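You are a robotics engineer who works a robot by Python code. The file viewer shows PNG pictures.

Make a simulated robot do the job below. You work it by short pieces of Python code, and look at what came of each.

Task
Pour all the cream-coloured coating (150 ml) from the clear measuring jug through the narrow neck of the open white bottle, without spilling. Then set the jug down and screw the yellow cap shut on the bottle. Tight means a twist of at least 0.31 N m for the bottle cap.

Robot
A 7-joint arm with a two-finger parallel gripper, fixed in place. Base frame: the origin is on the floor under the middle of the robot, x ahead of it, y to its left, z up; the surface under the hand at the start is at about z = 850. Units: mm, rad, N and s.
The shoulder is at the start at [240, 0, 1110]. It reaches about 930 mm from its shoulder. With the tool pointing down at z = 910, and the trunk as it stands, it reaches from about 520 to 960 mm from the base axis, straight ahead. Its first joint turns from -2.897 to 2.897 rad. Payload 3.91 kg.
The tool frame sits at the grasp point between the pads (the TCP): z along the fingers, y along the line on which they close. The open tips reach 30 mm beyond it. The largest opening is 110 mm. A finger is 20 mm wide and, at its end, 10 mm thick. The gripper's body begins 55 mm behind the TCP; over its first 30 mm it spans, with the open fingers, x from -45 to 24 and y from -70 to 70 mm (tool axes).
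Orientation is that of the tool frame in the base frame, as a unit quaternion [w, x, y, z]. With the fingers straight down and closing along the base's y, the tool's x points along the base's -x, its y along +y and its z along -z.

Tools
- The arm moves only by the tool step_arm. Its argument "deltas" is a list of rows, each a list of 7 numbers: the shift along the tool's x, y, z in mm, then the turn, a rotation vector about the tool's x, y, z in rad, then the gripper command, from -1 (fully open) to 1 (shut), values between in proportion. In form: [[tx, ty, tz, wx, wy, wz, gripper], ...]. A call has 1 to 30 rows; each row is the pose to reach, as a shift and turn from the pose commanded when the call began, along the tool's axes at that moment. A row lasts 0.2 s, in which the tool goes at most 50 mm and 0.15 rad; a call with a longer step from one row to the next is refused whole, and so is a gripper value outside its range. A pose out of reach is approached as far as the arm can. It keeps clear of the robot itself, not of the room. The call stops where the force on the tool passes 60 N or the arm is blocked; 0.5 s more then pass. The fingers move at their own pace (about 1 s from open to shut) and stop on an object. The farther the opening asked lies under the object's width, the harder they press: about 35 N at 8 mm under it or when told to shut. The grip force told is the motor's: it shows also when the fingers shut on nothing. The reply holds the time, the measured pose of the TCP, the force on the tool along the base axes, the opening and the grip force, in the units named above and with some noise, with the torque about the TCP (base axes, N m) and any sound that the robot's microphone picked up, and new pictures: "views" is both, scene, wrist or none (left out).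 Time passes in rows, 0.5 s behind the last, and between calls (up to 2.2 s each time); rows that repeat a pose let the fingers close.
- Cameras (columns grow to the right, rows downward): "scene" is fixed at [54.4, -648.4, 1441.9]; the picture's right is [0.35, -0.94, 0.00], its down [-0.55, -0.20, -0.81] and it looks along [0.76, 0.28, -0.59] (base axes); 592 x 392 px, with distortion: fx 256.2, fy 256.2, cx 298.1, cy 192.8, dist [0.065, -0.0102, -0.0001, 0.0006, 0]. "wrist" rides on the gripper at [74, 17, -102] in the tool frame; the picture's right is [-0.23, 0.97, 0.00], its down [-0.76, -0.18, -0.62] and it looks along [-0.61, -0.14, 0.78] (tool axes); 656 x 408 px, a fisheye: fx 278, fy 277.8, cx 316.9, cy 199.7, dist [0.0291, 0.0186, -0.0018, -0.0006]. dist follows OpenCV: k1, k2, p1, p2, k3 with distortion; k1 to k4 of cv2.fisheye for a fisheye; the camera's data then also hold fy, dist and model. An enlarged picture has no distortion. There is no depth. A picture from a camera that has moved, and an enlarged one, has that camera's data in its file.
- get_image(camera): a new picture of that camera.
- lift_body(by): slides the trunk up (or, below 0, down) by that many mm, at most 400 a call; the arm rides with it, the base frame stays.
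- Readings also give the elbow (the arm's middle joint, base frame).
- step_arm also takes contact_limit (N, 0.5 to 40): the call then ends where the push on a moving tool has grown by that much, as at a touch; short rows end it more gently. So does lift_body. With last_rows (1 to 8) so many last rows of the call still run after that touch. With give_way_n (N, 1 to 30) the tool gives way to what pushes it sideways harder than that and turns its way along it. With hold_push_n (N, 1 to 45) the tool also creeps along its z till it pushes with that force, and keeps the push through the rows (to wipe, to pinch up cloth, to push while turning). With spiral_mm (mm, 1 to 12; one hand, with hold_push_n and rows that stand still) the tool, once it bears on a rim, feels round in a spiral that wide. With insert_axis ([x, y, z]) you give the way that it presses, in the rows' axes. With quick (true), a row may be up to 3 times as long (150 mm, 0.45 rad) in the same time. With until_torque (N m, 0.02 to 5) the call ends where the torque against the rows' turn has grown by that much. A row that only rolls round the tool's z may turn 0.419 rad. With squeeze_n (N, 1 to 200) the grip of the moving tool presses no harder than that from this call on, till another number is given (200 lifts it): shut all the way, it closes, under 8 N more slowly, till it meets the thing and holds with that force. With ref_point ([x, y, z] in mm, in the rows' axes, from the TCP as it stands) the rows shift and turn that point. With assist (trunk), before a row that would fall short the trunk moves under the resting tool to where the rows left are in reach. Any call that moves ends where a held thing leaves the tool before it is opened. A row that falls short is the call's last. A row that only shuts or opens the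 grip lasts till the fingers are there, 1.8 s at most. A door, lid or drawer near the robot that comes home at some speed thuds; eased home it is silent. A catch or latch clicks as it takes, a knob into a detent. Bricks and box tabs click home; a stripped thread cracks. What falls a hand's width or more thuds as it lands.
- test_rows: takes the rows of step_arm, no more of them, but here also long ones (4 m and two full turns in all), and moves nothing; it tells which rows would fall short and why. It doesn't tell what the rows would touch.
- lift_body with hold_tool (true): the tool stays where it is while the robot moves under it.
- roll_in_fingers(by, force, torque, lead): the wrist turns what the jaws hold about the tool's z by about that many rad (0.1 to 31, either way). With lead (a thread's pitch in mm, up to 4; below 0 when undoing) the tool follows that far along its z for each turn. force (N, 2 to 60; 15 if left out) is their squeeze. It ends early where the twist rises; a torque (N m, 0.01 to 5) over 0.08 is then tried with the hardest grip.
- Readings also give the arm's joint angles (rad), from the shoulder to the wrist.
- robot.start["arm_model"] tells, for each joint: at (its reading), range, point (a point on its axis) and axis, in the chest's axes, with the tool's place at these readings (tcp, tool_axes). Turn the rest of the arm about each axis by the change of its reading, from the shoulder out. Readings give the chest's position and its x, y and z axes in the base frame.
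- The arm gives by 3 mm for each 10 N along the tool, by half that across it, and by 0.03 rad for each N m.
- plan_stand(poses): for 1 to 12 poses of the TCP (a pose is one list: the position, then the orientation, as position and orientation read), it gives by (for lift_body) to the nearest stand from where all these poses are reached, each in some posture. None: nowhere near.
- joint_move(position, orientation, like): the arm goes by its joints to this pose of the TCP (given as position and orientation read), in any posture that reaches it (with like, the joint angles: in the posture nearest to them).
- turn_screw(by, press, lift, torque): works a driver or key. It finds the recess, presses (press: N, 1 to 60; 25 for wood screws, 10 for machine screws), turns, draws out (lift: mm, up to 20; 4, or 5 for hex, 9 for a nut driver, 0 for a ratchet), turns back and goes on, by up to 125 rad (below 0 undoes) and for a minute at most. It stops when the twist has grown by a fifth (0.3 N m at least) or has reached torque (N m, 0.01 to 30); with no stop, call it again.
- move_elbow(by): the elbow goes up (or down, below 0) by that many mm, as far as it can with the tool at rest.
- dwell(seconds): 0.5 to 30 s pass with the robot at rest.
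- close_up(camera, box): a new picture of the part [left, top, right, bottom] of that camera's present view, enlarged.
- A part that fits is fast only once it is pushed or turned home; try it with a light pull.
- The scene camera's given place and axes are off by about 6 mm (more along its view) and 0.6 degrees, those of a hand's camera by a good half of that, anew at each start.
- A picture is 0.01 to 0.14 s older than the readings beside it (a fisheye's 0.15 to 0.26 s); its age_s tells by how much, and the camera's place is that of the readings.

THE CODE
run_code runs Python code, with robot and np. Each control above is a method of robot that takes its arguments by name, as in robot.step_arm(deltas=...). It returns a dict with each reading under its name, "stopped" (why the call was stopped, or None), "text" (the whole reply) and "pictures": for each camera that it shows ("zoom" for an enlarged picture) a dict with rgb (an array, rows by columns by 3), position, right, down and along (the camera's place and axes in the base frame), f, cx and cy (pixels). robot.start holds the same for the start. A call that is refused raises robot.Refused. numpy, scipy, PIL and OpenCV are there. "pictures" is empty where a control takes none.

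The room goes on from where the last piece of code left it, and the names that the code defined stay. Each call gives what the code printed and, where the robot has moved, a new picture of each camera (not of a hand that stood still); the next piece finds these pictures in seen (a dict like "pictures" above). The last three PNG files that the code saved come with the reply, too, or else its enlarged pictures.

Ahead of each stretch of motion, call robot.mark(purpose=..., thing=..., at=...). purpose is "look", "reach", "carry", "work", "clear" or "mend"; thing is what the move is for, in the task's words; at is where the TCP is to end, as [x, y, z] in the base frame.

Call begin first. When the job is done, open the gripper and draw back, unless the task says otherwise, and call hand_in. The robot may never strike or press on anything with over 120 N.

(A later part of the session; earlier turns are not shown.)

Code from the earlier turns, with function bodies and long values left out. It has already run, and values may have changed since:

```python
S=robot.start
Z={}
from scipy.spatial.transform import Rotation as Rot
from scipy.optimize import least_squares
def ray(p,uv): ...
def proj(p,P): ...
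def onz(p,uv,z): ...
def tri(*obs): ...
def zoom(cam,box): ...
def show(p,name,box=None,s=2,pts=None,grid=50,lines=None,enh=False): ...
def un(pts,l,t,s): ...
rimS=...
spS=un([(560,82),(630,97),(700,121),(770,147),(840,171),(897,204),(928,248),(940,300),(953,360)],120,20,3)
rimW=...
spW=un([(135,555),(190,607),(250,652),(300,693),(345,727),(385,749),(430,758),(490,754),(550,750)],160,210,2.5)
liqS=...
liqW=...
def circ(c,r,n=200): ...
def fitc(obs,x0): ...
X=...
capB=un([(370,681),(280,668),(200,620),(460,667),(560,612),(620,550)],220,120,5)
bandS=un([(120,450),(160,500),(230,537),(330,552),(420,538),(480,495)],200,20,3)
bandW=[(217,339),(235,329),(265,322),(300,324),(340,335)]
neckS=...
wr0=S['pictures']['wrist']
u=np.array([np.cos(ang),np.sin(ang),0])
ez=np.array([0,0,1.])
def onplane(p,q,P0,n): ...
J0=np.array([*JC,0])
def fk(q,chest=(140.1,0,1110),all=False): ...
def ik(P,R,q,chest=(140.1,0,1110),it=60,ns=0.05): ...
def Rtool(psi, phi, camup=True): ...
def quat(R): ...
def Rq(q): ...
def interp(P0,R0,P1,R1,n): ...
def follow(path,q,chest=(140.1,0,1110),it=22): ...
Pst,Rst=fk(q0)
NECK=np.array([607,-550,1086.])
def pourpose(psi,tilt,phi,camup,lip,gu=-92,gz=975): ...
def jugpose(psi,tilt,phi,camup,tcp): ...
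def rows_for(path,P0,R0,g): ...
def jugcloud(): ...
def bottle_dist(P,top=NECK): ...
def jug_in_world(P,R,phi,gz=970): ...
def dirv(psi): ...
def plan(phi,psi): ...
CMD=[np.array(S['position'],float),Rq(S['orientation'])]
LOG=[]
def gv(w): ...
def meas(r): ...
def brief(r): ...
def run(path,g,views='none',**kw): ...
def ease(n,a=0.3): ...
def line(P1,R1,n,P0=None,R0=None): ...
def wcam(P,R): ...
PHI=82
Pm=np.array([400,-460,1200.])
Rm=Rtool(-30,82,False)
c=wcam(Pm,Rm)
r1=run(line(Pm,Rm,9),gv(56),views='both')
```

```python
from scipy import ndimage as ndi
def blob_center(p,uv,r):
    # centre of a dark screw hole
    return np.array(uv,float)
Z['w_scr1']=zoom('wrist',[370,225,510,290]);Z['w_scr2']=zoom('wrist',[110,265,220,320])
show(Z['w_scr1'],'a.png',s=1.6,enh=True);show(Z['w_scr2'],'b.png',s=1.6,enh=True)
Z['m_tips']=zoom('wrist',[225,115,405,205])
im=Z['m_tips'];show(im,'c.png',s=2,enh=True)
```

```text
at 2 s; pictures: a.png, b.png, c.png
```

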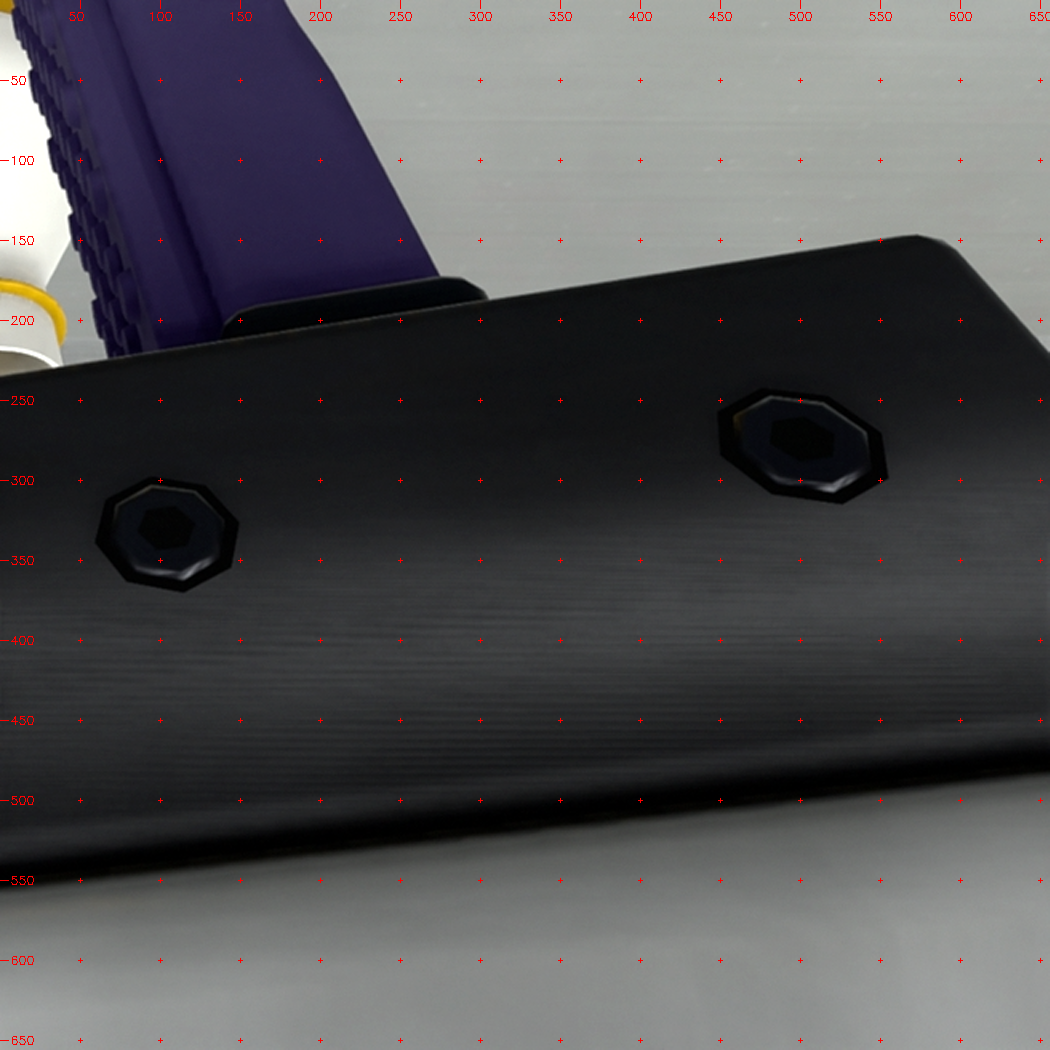

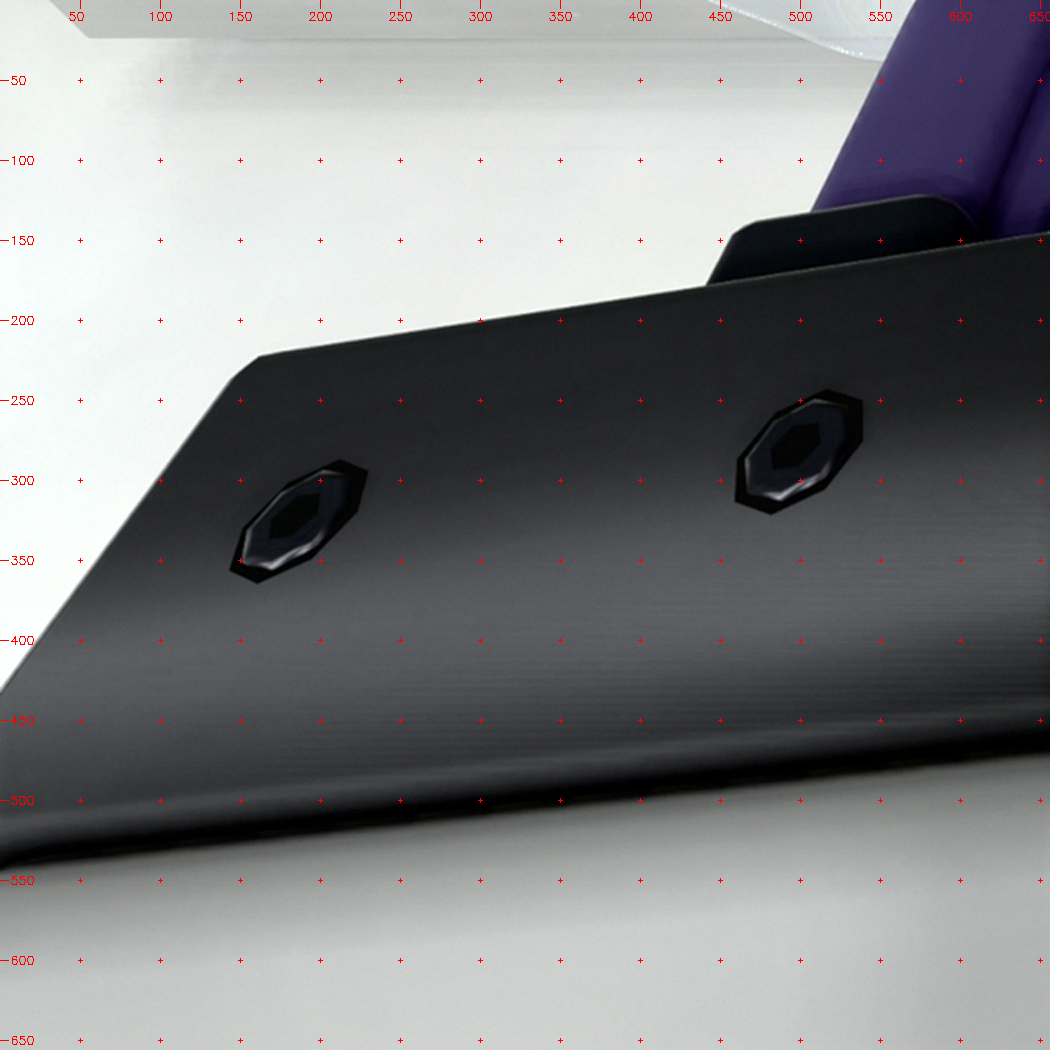

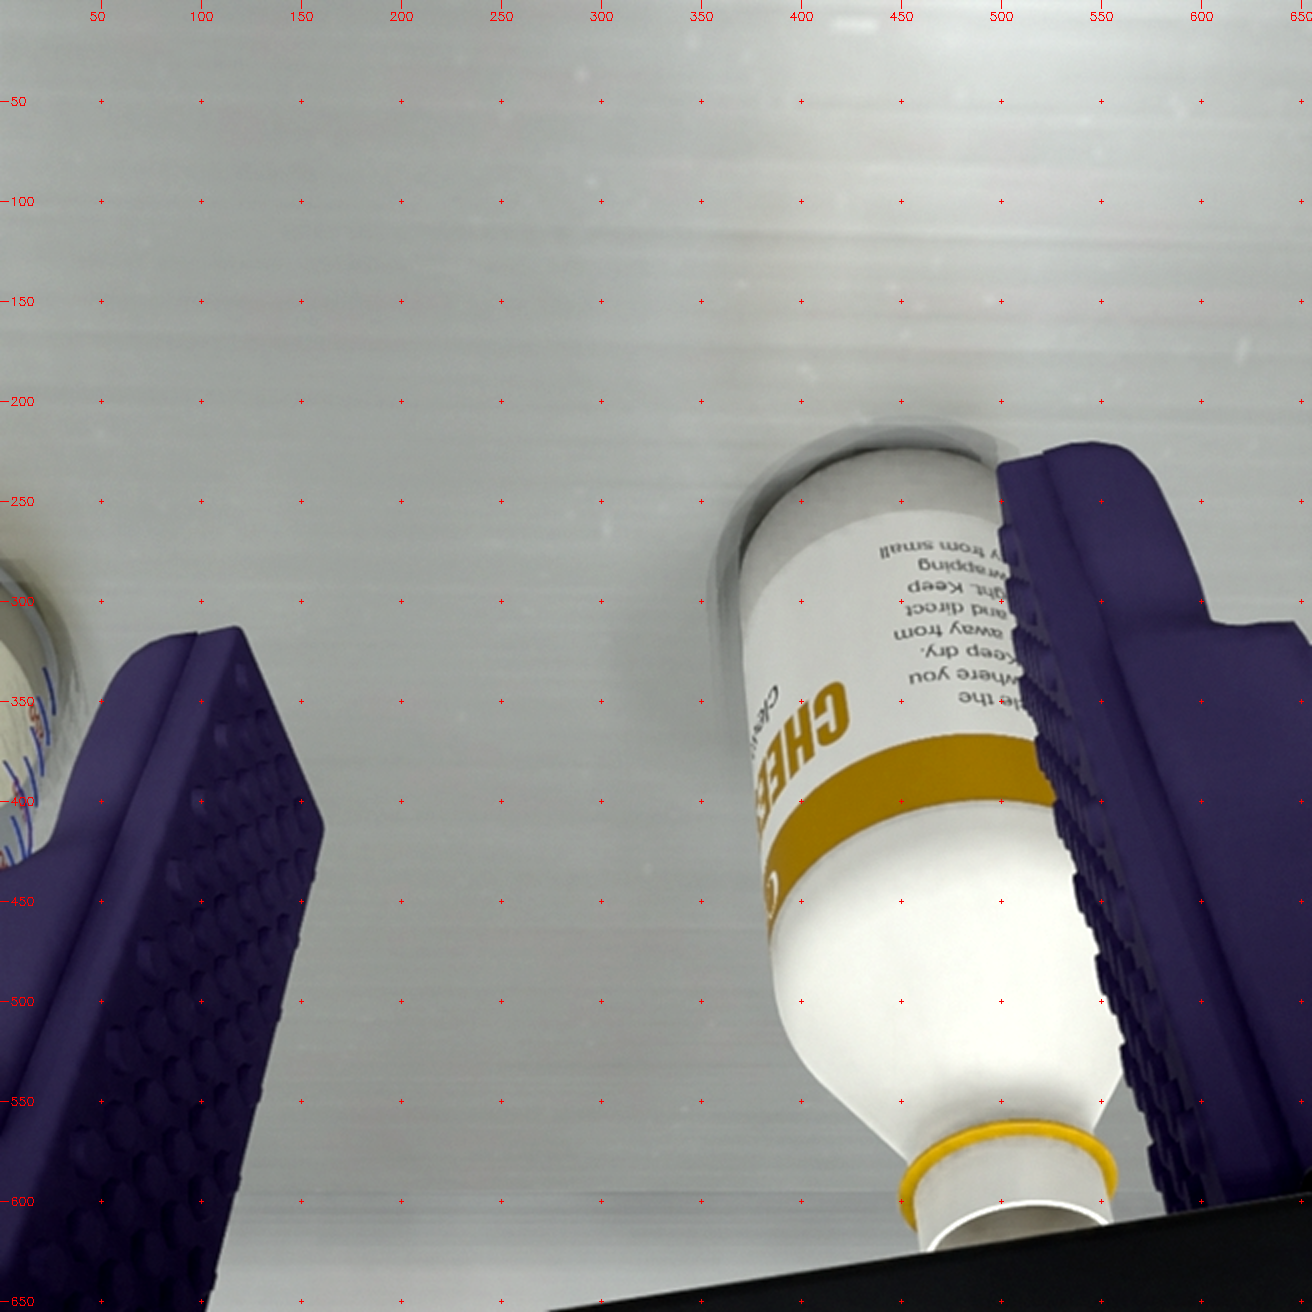

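```python
def camR(p):
    M=np.stack([p['right'],p['down'],p['along']],1);U,_,Vt=np.linalg.svd(M);return U@Vt
HE=[]
for r in (S,r1):
    P,R=meas(r);p=r['pictures']['wrist'];HE.append((R.T@(p['position']-P),R.T@camR(p)))
    print(HE[-1][0],HE[-1][1].ravel())
HEt=np.mean([h[0] for h in HE],0);HER=Rot.from_matrix([h[1] for h in HE]).mean().as_matrix()
def tool_of(p):
    R=camR(p)@HER.T;return p['position']-R@HEt,R
def is_scene(p): return abs(p['position'][0]-54.4)<0.01 and abs(p['position'][1]+648.4)<0.01
CAL=np.zeros(12)
def cc(p,cal=None,dp=None):
    cal=CAL if cal is None else cal
    d=cal[:6] if is_scene(p) else cal[6:12]
    if dp is not None: d=d+dp
    R=camR(p);q={k:v for k,v in p.items()};q['position']=p['position']+R@d[:3];R=R@Rot.from_rotvec(d[3:]*1e-3).as_matrix()
    q['right'],q['down'],q['along']=R[:,0],R[:,1],R[:,2];return q
def rays(p,pts):
    pts=np.atleast_2d(np.array(pts,float))
    if 'model' in p: return np.array([ray(p,q)[1] for q in pts])
    d=np.outer((pts[:,0]-p['cx'])/p['f'],p['right'])+np.outer((pts[:,1]-p['cy'])/p['f'],p['down'])+p['along']
    return d/np.linalg.norm(d,axis=1)[:,None]
def circ_res(p,pts,c,r,n=ez,tube=0):
    # signed miss (mm, across the ray) between rays and a circle
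    D=rays(p,pts);o=p['position'];t=((c-o)@n)/(D@n);X=o+D*t[:,None]-c
    rho=np.linalg.norm(X,axis=1);e=X/rho[:,None];tg=np.cross(n,e);m=np.cross(D,tg);m/=np.linalg.norm(m,axis=1)[:,None]
    return (rho-r)*np.abs((m*e).sum(1))-tube
def yellow_edge(p,c0,n=40):
    im=p['rgb'].astype(float);y=(im[...,0]+im[...,1])/2-im[...,2]
    out=[]
    for t in np.linspace(0,2*np.pi,n,endpoint=False):
        s=np.arange(5,330,0.25);U=c0[0]+s*np.cos(t);V=c0[1]+s*np.sin(t)
        val=ndi.map_coordinates(y,[V,U],order=1,mode='constant',cval=np.nan)
        k=np.argmax(~(val<1e9)|(val<0.72*val[:20].mean()))
        if k>0 and np.isfinite(val[k]): out.append((U[k],V[k]))
    return np.array(out)
cm=proj(Z['m_cap'],[400,-441,872])[0]
CE={'scap':yellow_edge(Z['scap'],(296,190)),'wcap':yellow_edge(Z['wcap'],(357,357)),'m_cap':yellow_edge(Z['m_cap'],cm)}
CIRC=[] # (name,view key,pts,sigma mm)
for k in CE: CIRC.append(('cap',k,CE[k][::2],0.35))
CIRC+=[('rim','sjug',rimS,0.5),('rim','wjug',rimW,0.5),('liq','sjug',liqS,0.6),('liq','wjug',liqW,0.6)]
CIRC.append(('rim','m_jug',un([(195,800),(194,750),(220,700),(280,662),(360,645),(440,646),(530,662),(620,695),(700,742),(220,850),(280,912)],0,0,1.7),0.5))
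CIRC.append(('liq','m_jug',un([(456,470),(466,400),(520,335),(600,322),(690,335),(770,372),(830,430),(810,610),(730,631),(650,625),(570,597),(500,547)],0,0,1.7),0.6))
CIRC.append(('neck','sneck',neckS,0.25))
CIRC.append(('neck','m_neck',un([(297,658),(330,620),(380,588),(440,569),(510,562),(570,570),(620,587),(647,605)],0,0,1.5),0.25))
CIRC.append(('ring','sneck',un([(388,320),(396,290),(396,350),(440,395),(510,427),(590,438),(660,428),(715,398),(741,350),(733,318)],0,0,2),0.25))
CIRC.append(('ring','m_neck',un([(243,565),(252,600),(255,510),(300,460),(380,419),(480,403),(560,413),(625,448),(660,500),(661,540)],0,0,1.5),0.25))
CIRC.append(('band','sbot',bandS,0.5));CIRC.append(('band','wbot',np.array(bandW,float),0.8))
CIRC.append(('band','m_tips',un([(780,908),(820,860),(880,822),(940,804),(1000,799),(1050,804)],0,0,2),0.5))
POSE={'sgrip':(tool_of(wr0),110.2),'m_grip':(tool_of(Z['m_w']),56.5)}
for k in ('wfR','wfL'):POSE[k]=(tool_of(Z[k]),110.2)
for k in ('w_scr1','w_scr2','m_tips'):POSE[k]=(tool_of(Z[k]),56.5)
TP=[('sgrip','s++',un([(330,292)],0,0,2)),('sgrip','s+',un([(393,298)],0,0,2)),('sgrip','s-',un([(554,313)],0,0,2)),('sgrip','s--',un([(624,320)],0,0,2)),
('sgrip','t++',un([(482,642)],0,0,2)),('sgrip','t-+',un([(533,623)],0,0,2)),
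('m_grip','s++',un([(157,267)],100,0,2.5)),('m_grip','s+',un([(224,310)],100,0,2.5)),('m_grip','s-',un([(403,427)],100,0,2.5)),('m_grip','s--',un([(485,482)],100,0,2.5)),
('m_grip','t++',un([(420,745)],100,0,2.5)),('m_grip','t-+',un([(509,694)],100,0,2.5)),
('w_scr1','s+',un([(167,534)],0,0,1.6)),('w_scr1','s++',un([(803,445)],0,0,1.6)),('w_scr2','s-',un([(799,452)],0,0,1.6)),('w_scr2','s--',un([(299,521)],0,0,1.6)),
('m_tips','t+-',un([(240,625)],0,0,2)),('m_tips','t--',un([(325,828)],0,0,2)),('m_tips','t++',un([(996,464)],0,0,2)),
('wfR','t++',un([(118,235)],0,0,1.5)),('wfR','t-+',un([(118,380)],0,0,1.5)),('wfL','t+-',un([(727,146)],0,0,1.5)),('wfL','t--',un([(798,272)],0,0,1.5))]
X0=dict(cal=np.zeros(12),cap=[400,-441,875,21],jug=[430,-768],rim=[1000,57.6],liq=[880,48.4],bot=[607,-550],neck=[1084,18.7],ring=[1069,21],band=[1000,42],scr=[22,-65,28,48],tip=[10,0,30])
def pack(D): return np.concatenate([np.array(v,float) for v in D.values()])
def unpack(x,D):
    o={};i=0
    for k,v in D.items(): o[k]=x[i:i+len(v)];i+=len(v)
    return o
def tpt(name,w,X):
    if name[0]=='s':
        return np.array([X['scr'][0],(1 if name[1]=='+' else -1)*X['scr'][2 if len(name)==2 else 3],X['scr'][1]])
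    return np.array([X['tip'][0]*(1 if name[1]=='+' else -1),(w/2+X['tip'][1])*(1 if name[2]=='+' else -1),X['tip'][2]])
def circle_of(name,X):
    if name=='cap': return X['cap'][:3],X['cap'][3],0
    if name in('rim','liq'): return np.r_[X['jug'],X[name][0]],X[name][1],0
    return np.r_[X['bot'],X[name][0]],X[name][1],(1.3 if name=='ring' else 0)
def resid(x,verbose=False):
    X=unpack(x,X0);cal=X['cal'];out=[cal/np.array([4,4,7,7,7,7,2.5,2.5,3.5,4.5,4.5,4.5]),(X['tip']-[10,0,30])/[0.7,0.7,0.5]]
    for name,k,pts,sg in CIRC:
        c,r,tb=circle_of(name,X);e=circ_res(cc(Z[k],cal),pts,c,r,tube=tb);out.append(e/sg*min(1,np.sqrt(8/len(e))))
        if verbose: print(name,k,'rms %.2f mean %.2f'%(np.sqrt((e**2).mean()),e.mean()))
    for k,name,uv in TP:
        (P,R),w=POSE[k];p=cc(Z[k],cal);Xw=P+R@tpt(name,w,X);d=rays(p,uv)[0];e=np.cross(d,Xw-p['position'])
        out.append(e/(0.5 if is_scene(Z[k]) else 0.3))
        if verbose: print(k,name,round(np.linalg.norm(e),2),end='; ')
    return np.concatenate(out)
def solve(verbose=True):
    global CAL,X
    r=least_squares(resid,pack(X0),loss='soft_l1',f_scale=2);X=unpack(r.x,X0);CAL=X['cal'].copy()
    sd=unpack(np.sqrt(np.diag(np.linalg.inv(r.jac.T@r.jac))),X0)
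    if verbose: resid(r.x,True);print()
    for k in X: print(k,X[k].round(1),'+-',sd[k].round(1))
solve()
show(Z['m_cap'],'a.png',pts=[CE['m_cap']],s=1);show(Z['scap'],'b.png',box=[220,120,380,280],s=4,pts=[CE['scap']])
```

```text
[  74.061   17.048 -102.548] [-0.228 -0.762 -0.606  0.974 -0.179 -0.141 -0.001 -0.622  0.783]
[  74.098   18.395 -101.161] [-0.227 -0.761 -0.608  0.974 -0.178 -0.141 -0.001 -0.624  0.781]
cap scap rms 0.22 mean 0.04
cap wcap rms 0.08 mean 0.01
cap m_cap rms 0.09 mean -0.03
rim sjug rms 0.34 mean -0.04
rim wjug rms 0.31 mean 0.06
liq sjug rms 0.59 mean 0.11
liq wjug rms 0.59 mean -0.06
rim m_jug rms 0.28 mean -0.05
liq m_jug rms 0.98 mean -0.16
neck sneck rms 0.12 mean -0.00
neck m_neck rms 0.09 mean -0.00
ring sneck rms 0.19 mean -0.07
ring m_neck rms 0.16 mean 0.07
band sbot rms 0.41 mean 0.02
band wbot rms 0.11 mean -0.09
band m_tips rms 0.29 mean 0.01
sgrip s++ 0.21; sgrip s+ 0.28; sgrip s- 0.31; sgrip s-- 0.33; sgrip t++ 0.33; sgrip t-+ 0.73; m_grip s++ 0.23; m_grip s+ 0.3; m_grip s- 0.23; m_grip s-- 0.06; m_grip t++ 0.52; m_grip t-+ 0.47; w_scr1 s+ 0.14; w_scr1 s++ 0.19; w_scr2 s- 0.14; w_scr2 s-- 0.16; m_tips t+- 0.21; m_tips t-- 0.15; m_tips t++ 0.02; wfR t++ 0.31; wfR t-+ 0.23; wfL t+- 0.29; wfL t-- 0.12; 
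cal [ 2.7  3.  -7.  -6.4  7.5  0.9  2.1  0.9  2.   7.   0.3  0.2] +- [1.  0.8 0.9 1.4 2.  0.7 0.2 0.4 0.6 1.6 1.3 0.9]
cap [ 400.8 -445.8  861.7   21.8] +- [0.5 0.4 1.1 0.1]
jug [ 433.1 -782.5] +- [0.7 1. ]
rim [991.2  59.3] +- [1.2 0.2]
liq [869.   49.9] +- [1.5 0.2]
bot [ 614.7 -558.3] +- [0.9 0.6]
neck [1075.1   19.1] +- [0.9 0.1]
ring [1058.4   20.7] +- [0.9 0.1]
band [988.3  43.6] +- [1.2 0.6]
scr [ 23.  -64.9  25.3  46.1] +- [0.4 0.6 0.2 0.3]
tip [ 9.7  1.  30.1] +- [0.1 0.2 0.5]
at 2 s; pictures: a.png, b.png
```

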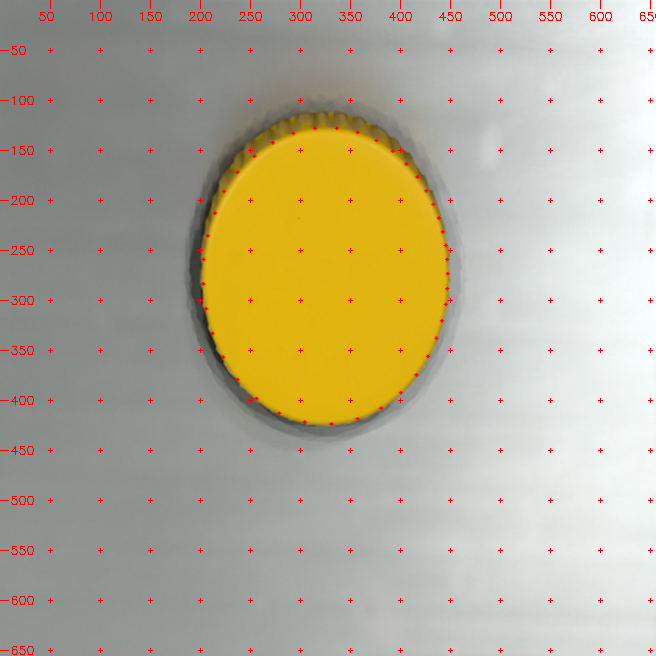

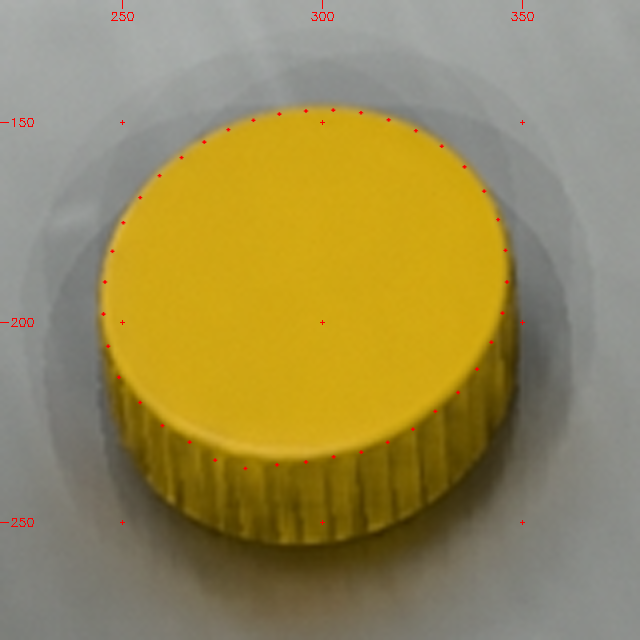

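```python
g=robot.get_image(camera='wrist');print(g['text'],g['pictures']['wrist']['position'],g['pictures']['wrist']['right'])
J0=np.r_[X['jug'],0];RZ=X['rim'][0]
SIL=[('sjug',un([(110,610),(85,700),(66,775),(175,780),(195,705)],120,20,3)),
('wjug',un([(450,125),(550,100),(660,69),(650,160),(540,195),(720,140)],160,210,2.5)),
('m_jug',un([(450,213),(400,291),(350,371),(570,230),(520,312),(480,378)],0,0,1.7))]
def hres(x):
    uu=dirv(x[0]);vv=np.array([-uu[1],uu[0],0]);out=[]
    for k,pts in SIL:
        p=cc(Z[k]);D=rays(p,pts)
        for d in D:
            ax=ez+uu*x[4];n=np.cross(d,ax);n/=np.linalg.norm(n);c=J0-uu*x[1]+ez*930
            out.append(abs((c-p['position'])@n)-np.hypot(x[2]*(n@uu),x[3]*(n@vv)))
    return np.r_[out,x[4]/0.1]
r=least_squares(hres,[-46,93,6,11,0]);print(r.x,r.fun.round(2));HX=r.x
for k,pts in (('sjug',spS),('wjug',spW),('m_jug',un([(340,950),(420,985),(500,1017),(560,1040),(595,1046)],0,0,1.7))):
    o=[]
    for q in pts:
        Xp=onz(cc(Z[k]),q,RZ);d=Xp[:2]-J0[:2];o.append((round(np.degrees(np.arctan2(d[1],d[0])),1),round(np.hypot(*d),1)))
    print(k,np.array(o).tolist())
print('spout tip',tri((cc(Z['sjug']),un([(908,213)],120,20,3)[0]),(cc(Z['wjug']),un([(385,749)],160,210,2.5)[0])))
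print('handle root',tri((cc(Z['sjug']),un([(372,478)],120,20,3)[0]),(cc(Z['wjug']),un([(403,360)],160,210,2.5)[0]),(cc(Z['m_jug']),un([(448,622)],0,0,1.7)[0])))
print('handle end',tri((cc(Z['sjug']),un([(107,835)],120,20,3)[0]),(cc(Z['wjug']),un([(735,95)],160,210,2.5)[0]),(cc(Z['m_jug']),un([(540,185)],0,0,1.7)[0])))
for z in (843,845,847): print(z,[np.hypot(*(onz(cc(Z['scap']),q,z)[:2]-X['cap'][:2])).round(1) for q in capB])
```

```text
taken [ 332.  -402.  1289.9] [0.679 0.734 0.029]
[-46.599  96.287   0.     12.228  -0.036] [-0.12 -0.13 -0.47  0.12 -0.59  0.18 -0.15  0.15 -0.39 -0.33  0.03  0.77  0.2  -0.5   0.47  0.38  0.35 -0.36]
sjug [[10.3, 59.0], [-2.7, 58.9], [-15.5, 59.3], [-27.5, 62.0], [-37.7, 67.5], [-46.5, 70.5], [-54.7, 68.2], [-64.3, 62.9], [-76.5, 59.1]]
wjug [[-102.0, 58.0], [-87.7, 58.3], [-74.1, 58.7], [-62.8, 62.9], [-54.0, 67.6], [-46.9, 69.9], [-38.6, 67.5], [-24.6, 60.9], [-8.5, 58.6]]
m_jug [[-98.3, 58.4], [-80.3, 58.3], [-63.2, 62.9], [-52.2, 69.3], [-46.0, 71.2]]
spout tip (array([ 481.344, -835.93 ,  989.753]), [0.09, 0.09])
handle root (array([ 396.463, -743.298,  978.428]), [1.73, 1.38, 0.37])
handle end (array([ 368.722, -715.664,  879.639]), [0.9, 0.32, 0.59])
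843 [np.float64(19.3), np.float64(19.9), np.float64(20.7), np.float64(19.3), np.float64(19.8), np.float64(21.1)]
845 [np.float64(20.6), np.float64(20.9), np.float64(21.3), np.float64(20.6), np.float64(20.8), np.float64(21.7)]
847 [np.float64(21.8), np.float64(22.0), np.float64(22.0), np.float64(21.8), np.float64(21.8), np.float64(22.4)]
at 2 s; pictures: none, as the robot has not moved
```

```python
PSI0=-46.6;u=dirv(PSI0);v=np.array([-u[1],u[0],0])
RGp=Rtool(PSI0,PHI,False);G=J0-u*94+ez*950
Ppre=G-RGp[:,2]*80
print(G,Ppre)
# curved path: swing over, then come down along the fingers
P0,R0=CMD[0].copy(),CMD[1].copy();C1=Ppre-RGp[:,2]*90
rv=Rot.from_matrix(RGp@R0.T).as_rotvec()
path=[((1-s)**2*P0+2*s*(1-s)*C1+s*s*Ppre,Rot.from_rotvec(rv*min(1,s*1.15)).as_matrix()@R0) for s in ease(13)]
print(robot.test_rows(deltas=rows_for(path+[(G,RGp)],P0,R0,0))['text'])
robot.mark(purpose='reach',thing='measuring jug',at=[float(x) for x in G])
r2=run(path,gv(56),views='both')
```

```text
[ 368.478 -714.181  950.   ] [ 360.828 -706.091 1029.221]
every row is in reach
{'time_s': 5.3, 'stopped': None, 'position': [360.2, -706.4, 1029.4], 'orientation': [0.064, 0.395, 0.916, -0.028], 'force': [0.0, -0.6, 0.3], 'wrist_torque': [0.01, 0.01, 0.03], 'opening': 56.5, 'grasp_force': 0.2, 'joint angles': [1.093, 1.773, 1.623, 0.656, -1.625, -1.616, -0.93], 'chest position': [140.0, 0.0, 1109.6]}
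  >> joints allow a turn about the tool's z of: [3.84, -2.094]
  err [-0.628 -0.309  0.179] [-0.001  0.    -0.001]
at 5 s; pictures: scene, wrist
```

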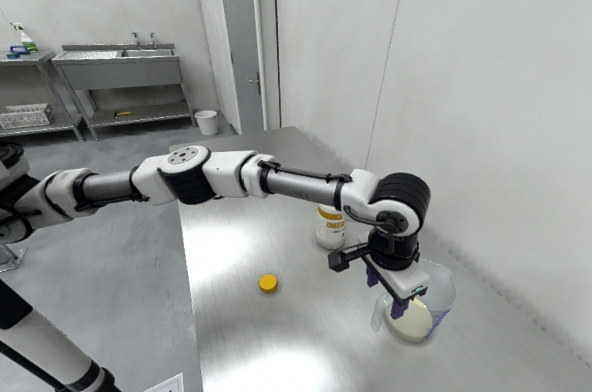

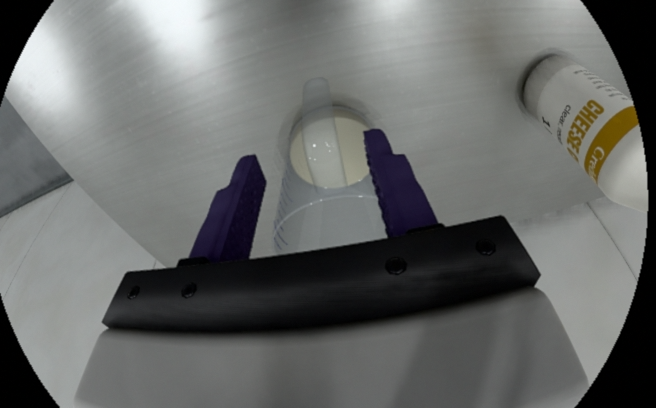

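```python
Z['p_jug']=zoom('wrist',[240,65,420,245]);Z['p_grip']=zoom('scene',[325,225,465,350]);Z['p_w']=seen['wrist']
Z['p_bot']=zoom('wrist',[510,45,655,215])
p=cc(Z['p_jug'])
hl=np.array([J0-u*96+v*s*12+ez*z for s in (-1,1) for z in range(880,970,8)]+[J0-u*r+v*s*12+ez*979 for s in (-1,1) for r in range(58,85,5)])
show(Z['p_jug'],'a.png',s=1.8,enh=True,pts=[proj(p,circ(np.r_[X['jug'],RZ],X['rim'][1],60)),proj(p,circ(np.r_[X['jug'],X['liq'][0]],X['liq'][1],40)),proj(p,hl)])
show(Z['p_grip'],'b.png',box=[60,0,540,393],s=2.5,enh=True)
show(Z['p_bot'],'c.png',s=1.5,pts=[proj(cc(Z['p_bot']),circ(np.r_[X['bot'],X['band'][0]],X['band'][1],60))])
```

```text
at 5 s; pictures: a.png, b.png, c.png
```

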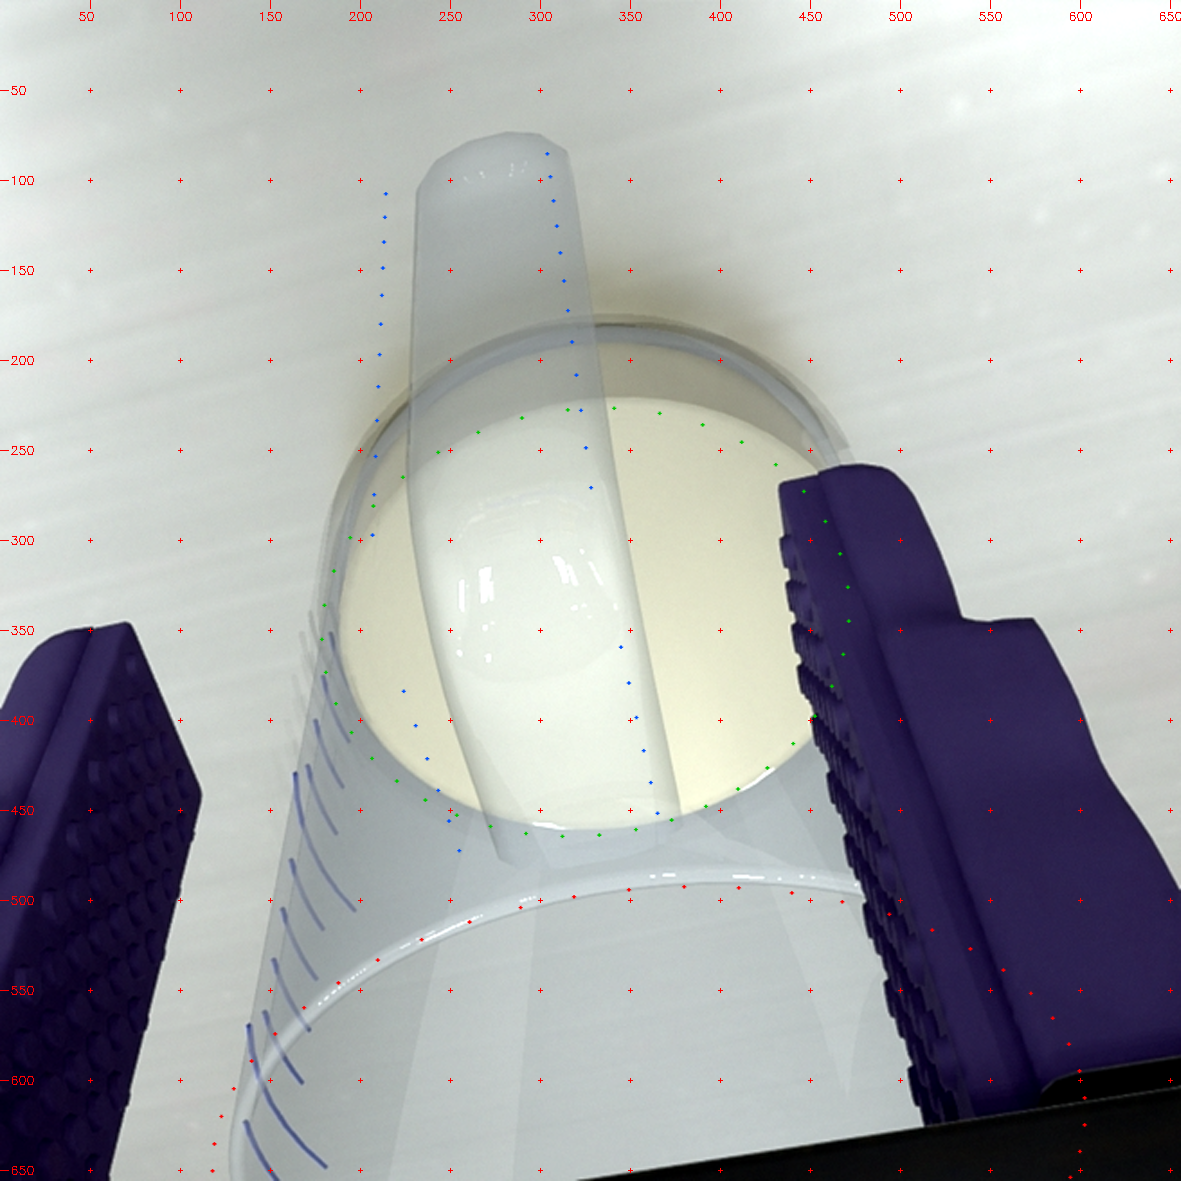

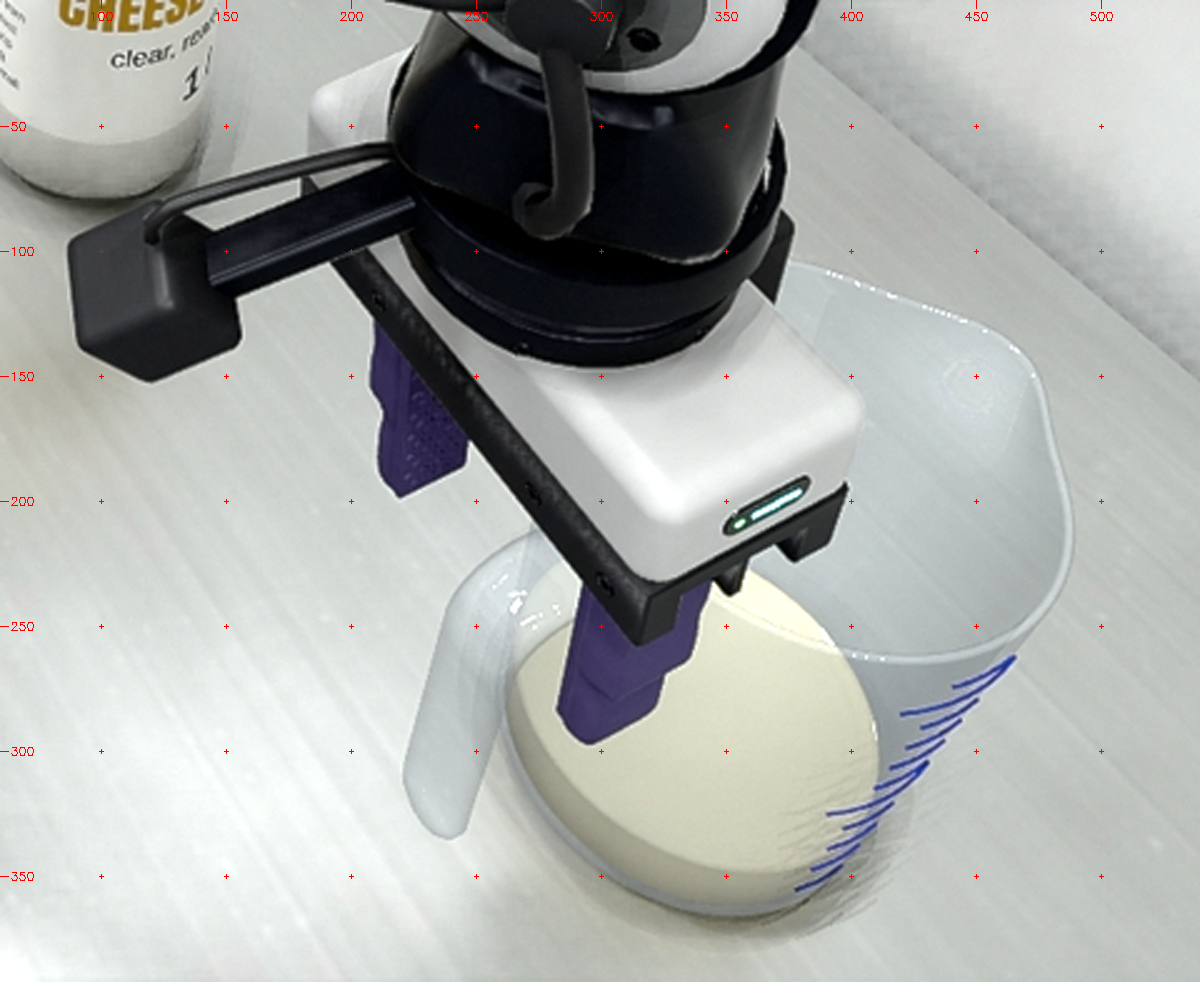

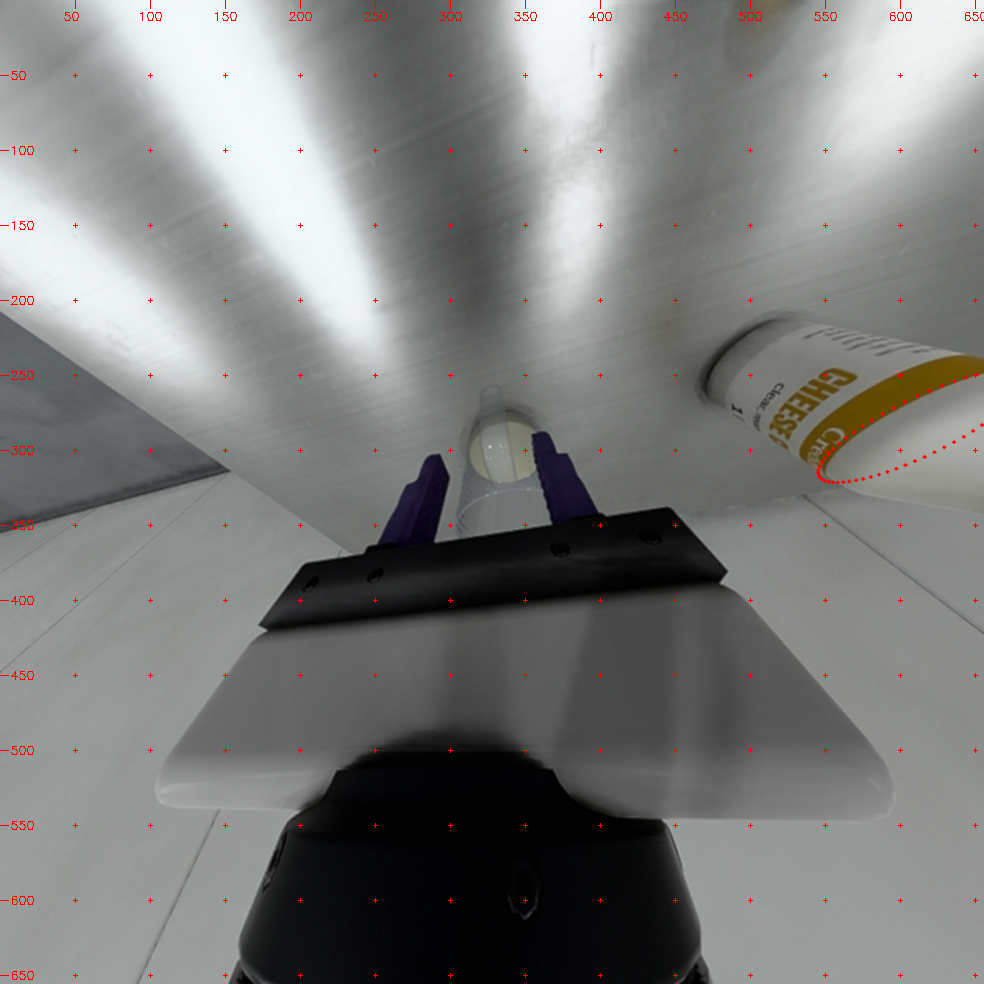

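```python
CIRC.append(('rim','p_jug',un([(236,1170),(245,1110),(280,1052),(340,990),(420,938),(520,902),(620,882),(740,876),(850,887)],0,0,1.8),0.3))
CIRC.append(('liq','p_jug',un([(340,620),(355,550),(400,480),(470,432),(540,405),(620,396),(700,408),(780,445),(345,680),(380,750),(450,803),(560,828),(660,821),(740,789),(800,742)],0,0,1.8),0.5))
CIRC.append(('rim','p_grip',un([(830,650),(900,659),(970,650),(1030,618),(1062,570),(1071,520)],60,0,2.5),0.6))
POSE['p_grip']=(tool_of(Z['p_w']),56.5)
TP+=[('p_grip','s+',un([(378,302)],60,0,2.5)),('p_grip','s-',un([(533,493)],60,0,2.5)),('p_grip','s--',un([(605,583)],60,0,2.5)),('p_grip','t++',un([(401,498)],60,0,2.5)),('p_grip','t-+',un([(466,465)],60,0,2.5))]
HEt=np.array([74,17.3,-102.])
POSE={k:((tool_of(Z[{'sgrip':'wfR','m_grip':'m_w','p_grip':'p_w'}.get(k,k)])),w) for k,(pr,w) in POSE.items()}
VIEW={'wjug':0,'wbot':0,'wcap':0,'wfR':0,'wfL':0,'sgrip':0,'m_jug':1,'m_cap':1,'m_neck':1,'m_tips':1,'w_scr1':1,'w_scr2':1,'m_grip':1,'p_jug':2,'p_grip':2}
NV=3
X0=dict(X);X0['dp']=np.zeros(6*NV)
def ccv(k,X):
    p=cc(Z[k],X['cal'])
    if k in VIEW and not is_scene(Z[k]):
        d=X['dp'][6*VIEW[k]:6*VIEW[k]+6];Rd=Rot.from_rotvec(d[3:]*1e-3).as_matrix()
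        p['position']=p['position']+d[:3]
        for a in('right','down','along'):p[a]=Rd@p[a]
    return p
def resid(x,verbose=False):
    X=unpack(x,X0);cal=X['cal'];out=[cal/np.array([4,4,7,7,7,7,2.5,2.5,3.5,4.5,4.5,4.5]),(X['tip']-[10,0,30])/[0.7,1,0.5],X['dp']/np.tile([0.5,0.5,0.5,1,1,1],len(X['dp'])//6)]
    for name,k,pts,sg in CIRC:
        c,r,tb=circle_of(name,X);e=circ_res(ccv(k,X),pts,c,r,tube=tb);out.append(e/sg*min(1,np.sqrt(8/len(e))))
        if verbose: print(name,k,'rms %.2f mean %.2f'%(np.sqrt((e**2).mean()),e.mean()),end=' | ')
    for k,name,uv in TP:
        (P,R),w=POSE[k];p=cc(Z[k],cal)
        if is_scene(Z[k]):
            d=X['dp'][6*VIEW[k]:6*VIEW[k]+6];Rd=Rot.from_rotvec(d[3:]*1e-3).as_matrix();o=P+R@HEt;P=o+d[:3]+Rd@(P-o);R=Rd@R
        Xw=P+R@tpt(name,w,X);d=rays(p,uv)[0];e=np.cross(d,Xw-p['position'])
        out.append(e/(0.5 if is_scene(Z[k]) else 0.3))
        if verbose: print(k,name,round(np.linalg.norm(e),2),end='; ')
    return np.concatenate(out)
solve()
J0=np.r_[X['jug'],0];RZ=X['rim'][0]
SIL=SIL[:3]+[('p_jug',un([(416,220),(413,320),(410,410),(574,200),(588,290),(602,380)],0,0,1.8))]
def hres(x):
    uu=dirv(x[0]);vv=np.array([-uu[1],uu[0],0]);out=[]
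    for k,pts in SIL:
        p=ccv(k,X);D=rays(p,pts)
        for d in D:
            ax=ez+uu*x[4];n=np.cross(d,ax);n/=np.linalg.norm(n);c=J0-uu*x[1]+ez*930
            out.append(abs((c-p['position'])@n)-np.hypot(x[2]*(n@uu),x[3]*(n@vv)))
    return np.r_[out,x[4]/0.1]
r=least_squares(hres,[-46,93,6,11,0]);print(r.x,r.fun.round(2));HX=r.x
print('handle at',J0-dirv(HX[0])*HX[1],'old G',G)
print('spout tip',tri((ccv('sjug',X),un([(908,213)],120,20,3)[0]),(ccv('wjug',X),un([(385,749)],160,210,2.5)[0])))
for q in un([(495,855),(682,825),(450,705),(657,700)],0,0,1.8):
    Xp=onz(ccv('p_jug',X),q,978)-J0;print(Xp@dirv(HX[0]),Xp@dirv(HX[0]+90))
```

```text
cap scap rms 0.21 mean 0.04 | cap wcap rms 0.08 mean -0.01 | cap m_cap rms 0.07 mean -0.01 | rim sjug rms 0.28 mean -0.04 | rim wjug rms 0.29 mean 0.06 | liq sjug rms 0.61 mean 0.10 | liq wjug rms 0.54 mean -0.12 | rim m_jug rms 0.39 mean -0.00 | liq m_jug rms 0.97 mean -0.22 | neck sneck rms 0.12 mean 0.01 | neck m_neck rms 0.10 mean -0.02 | ring sneck rms 0.18 mean -0.06 | ring m_neck rms 0.15 mean 0.06 | band sbot rms 0.42 mean 0.04 | band wbot rms 0.12 mean -0.06 | band m_tips rms 0.32 mean -0.01 | rim p_jug rms 0.24 mean 0.04 | liq p_jug rms 0.42 mean 0.09 | rim p_grip rms 0.36 mean -0.14 | sgrip s++ 0.08; sgrip s+ 0.09; sgrip s- 0.06; sgrip s-- 0.22; sgrip t++ 0.37; sgrip t-+ 0.63; m_grip s++ 0.1; m_grip s+ 0.11; m_grip s- 0.18; m_grip s-- 0.09; m_grip t++ 0.26; m_grip t-+ 0.34; w_scr1 s+ 0.2; w_scr1 s++ 0.2; w_scr2 s- 0.14; w_scr2 s-- 0.06; m_tips t+- 0.12; m_tips t-- 0.09; m_tips t++ 0.12; wfR t++ 0.2; wfR t-+ 0.17; wfL t+- 0.13; wfL t-- 0.16; p_grip s+ 0.52; p_grip s- 0.18; p_grip s-- 0.18; p_grip t++ 0.29; p_grip t-+ 0.38; 
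cal [ 2.2  2.5 -3.  -5.6  5.1 -0.8  2.1  0.5  2.7  6.2  2.8 -1.1] +- [1.2 1.  0.9 1.6 2.  1.1 0.2 0.4 0.6 1.8 1.3 1.3]
cap [ 401.8 -444.1  863.4   21.7] +- [0.6 0.5 1.  0.1]
jug [ 434.7 -778.7] +- [0.7 0.8]
rim [991.9  58.9] +- [1.  0.2]
liq [870.5  49.7] +- [1.2 0.2]
bot [ 614.2 -555.5] +- [0.8 0.5]
neck [1076.   19.] +- [0.9 0.1]
ring [1059.4   20.6] +- [0.9 0.1]
band [989.5  43.1] +- [1.1 0.6]
scr [ 23.1 -64.5  25.1  45.8] +- [0.3 0.6 0.2 0.3]
tip [ 9.6  0.8 30. ] +- [0.1 0.2 0.5]
dp [-0.2 -0.2 -0.6 -0.2 -0.1  0.4  0.6  0.8  0.3  1.7  0.4 -0.1 -0.3 -0.4  0.2 -0.4 -0.5 -0.1] +- [0.5 0.5 0.5 0.8 0.8 0.8 0.4 0.4 0.4 1.  0.8 0.8 0.5 0.5 0.5 0.9 0.9 1. ]
[-46.476  95.543   5.752  11.08   -0.038] [-0.16 -0.12 -0.41  0.43 -0.25  0.08 -0.25  0.05 -0.55 -0.51 -0.13  1.01  0.45 -0.25  0.43  0.34  0.31 -0.34 -0.34 -0.31  0.12  0.18  0.23 -0.38]
handle at [ 368.929 -709.425    0.   ] old G [ 368.478 -714.181  950.   ]
spout tip (array([ 482.945, -831.864,  990.473]), [0.22, 0.22])
-53.262722628286845 -11.803058968987315
-52.44465831763163 10.859608253828128
-77.11798888901846 -11.37090605249859
-72.08057222972262 10.938160534381263
at 5 s; pictures: none, as the robot has not moved
```

```python
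PSI0=-46.5;u=dirv(PSI0);v=dirv(PSI0+90)
RGp=Rtool(PSI0,PHI,False);G=J0-u*94+ez*950
path=line(G,RGp,6)
gs=list(np.linspace(gv(54),gv(36),6))+[gv(30),1,1]
path+= [path[-1]]*3
robot.mark(purpose='reach',thing='measuring jug',at=[float(x) for x in G])
r3=run(path,gs,views='both')
Z['g_jug']=zoom('wrist',[215,55,445,255]);Z['g_sc']=zoom('scene',[335,245,470,355])
```

```text
{'time_s': 8.1, 'stopped': None, 'position': [369.1, -710.6, 949.8], 'orientation': [0.064, 0.395, 0.916, -0.027], 'force': [-0.4, -0.3, -0.1], 'wrist_torque': [-0.06, -0.01, -0.03], 'opening': 21.8, 'grasp_force': 35.2, 'joint angles': [1.059, 1.67, 1.669, 0.707, -1.595, -1.503, -0.953], 'chest position': [141.4, 1.1, 1110.2]}
  >> mean force: [-0.06, 0.39, -0.03]
  >> joints allow a turn about the tool's z of: [3.84, -1.92]
  err [-0.92  -0.083 -0.2  ] [ 0.001 -0.    -0.003]
at 8 s; pictures: scene, wrist, 047_zoom.png, 048_zoom.png
```

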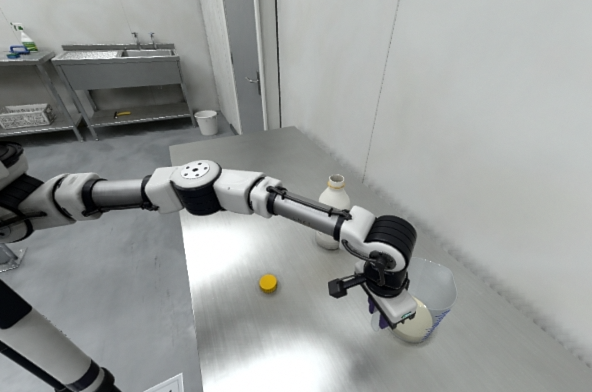

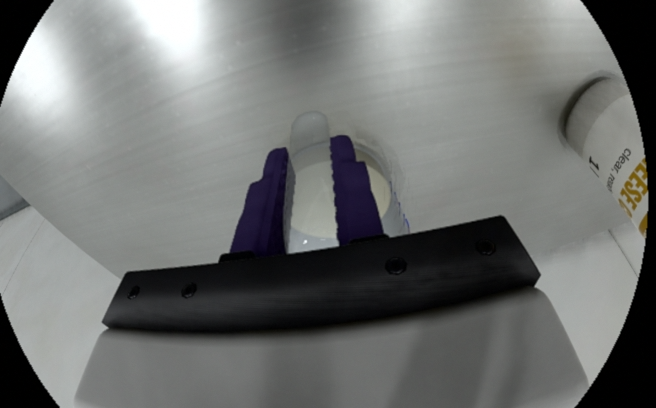

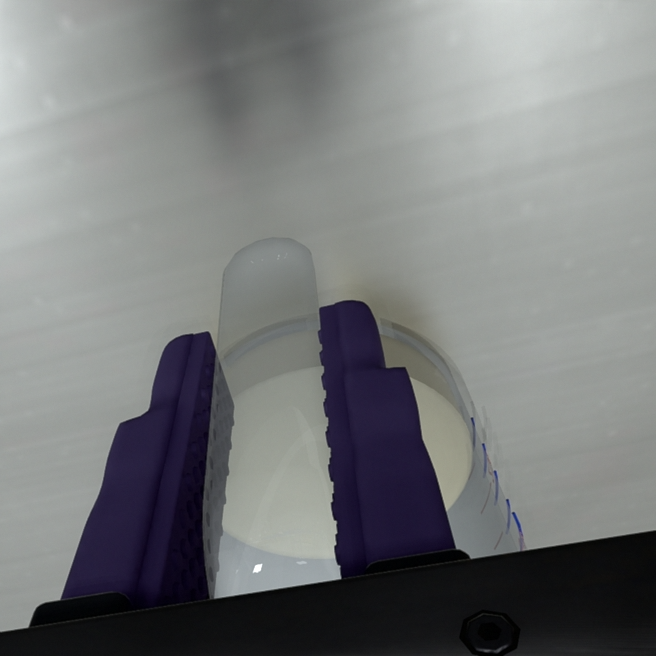

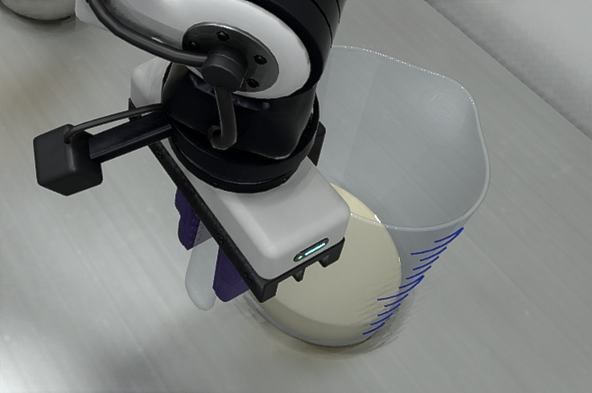

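```python
NECK=np.array([614.2,-555.5,1076.])
def rim_r(t): return 58.9+11.8*np.exp(-(t/np.radians(16.5))**2)
# in-hand jug frame: origin rim centre, axes u,v,up
Pg,Rg=tool_of(Z['g_jug']);print(Pg,G)
Pg=(Pg+meas(r3)[0]+G)/3
JR=RGp.T@np.stack([u,v,ez],1);Jt=RGp.T@(np.r_[J0[:2],RZ]-Pg)
LIPJ=np.array([71,0,-1.])
def jw(P,R,pts): return (np.atleast_2d(pts)@JR.T+Jt)@R.T+P
print('lip in tool',JR@LIPJ+Jt)
gx,gy,gh=np.meshgrid(np.arange(-72,72,1.5),np.arange(-60,60,1.5),np.arange(-141,0,1.5)+0.75,indexing='ij')
def rin(t,h): return 48.5+8.5*(h+141)/141+12.5*np.exp(-(t/np.radians(16.5))**2)*np.clip(1+h/30,0,1)**1.5
m=np.hypot(gx,gy)<rin(np.arctan2(gy,gx),gh);VX,VH=gx[m],gh[m];print('cap ml',m.sum()*1.5**3/1000)
hs=np.linspace(-141,0,142)
for th in range(50,100,3):
    t=np.radians(th);Y=-VX*np.sin(t)+VH*np.cos(t);prof=-rin(0,hs)*np.sin(t)+hs*np.cos(t)
    print(th,'lip %.0f'%((Y<prof[-1]).sum()*1.5**3/1000),'crest %.0f'%((Y<prof.max()).sum()*1.5**3/1000),'plain %.0f'%((Y<-57*np.sin(t)).sum()*1.5**3/1000))
tt=np.linspace(-np.pi,np.pi,120,endpoint=False);RIMJ=np.stack([rim_r(tt)*np.cos(tt),rim_r(tt)*np.sin(tt),0*tt],1)
show(Z['g_sc'],'a.png',box=[250,20,520,360],s=3,enh=True,pts=[proj(cc(Z['g_sc']),jw(Pg,RGp,RIMJ))])
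LIQJ=circ([0,0,X['liq'][0]-RZ],49.7,60);BASEJ=circ([0,0,848-RZ],50.3,60)
show(Z['g_jug'],'b.png',box=[150,200,560,620],s=2.5,enh=True,pts=[proj(cc(Z['g_jug']),jw(*tool_of(Z['g_jug']),LIQJ)),proj(cc(Z['g_jug']),jw(*tool_of(Z['g_jug']),BASEJ))])
```

```text
[ 370.303 -711.096  949.902] [ 370.02  -710.517  950.   ]
lip in tool [-169.089    0.306  -17.655]
cap ml 1239.759
50 lip 482 crest 482 plain 615
53 lip 409 crest 409 plain 552
56 lip 339 crest 339 plain 484
59 lip 274 crest 277 plain 415
62 lip 213 crest 222 plain 351
65 lip 159 crest 176 plain 289
68 lip 111 crest 137 plain 232
71 lip 70 crest 103 plain 179
74 lip 38 crest 74 plain 131
77 lip 14 crest 49 plain 89
80 lip 1 crest 29 plain 52
83 lip 0 crest 13 plain 23
86 lip 0 crest 4 plain 5
89 lip 0 crest 16 plain 3
92 lip 0 crest 42 plain 2
95 lip 0 crest 76 plain 2
98 lip 0 crest 116 plain 2
at 8 s; pictures: a.png, b.png
```

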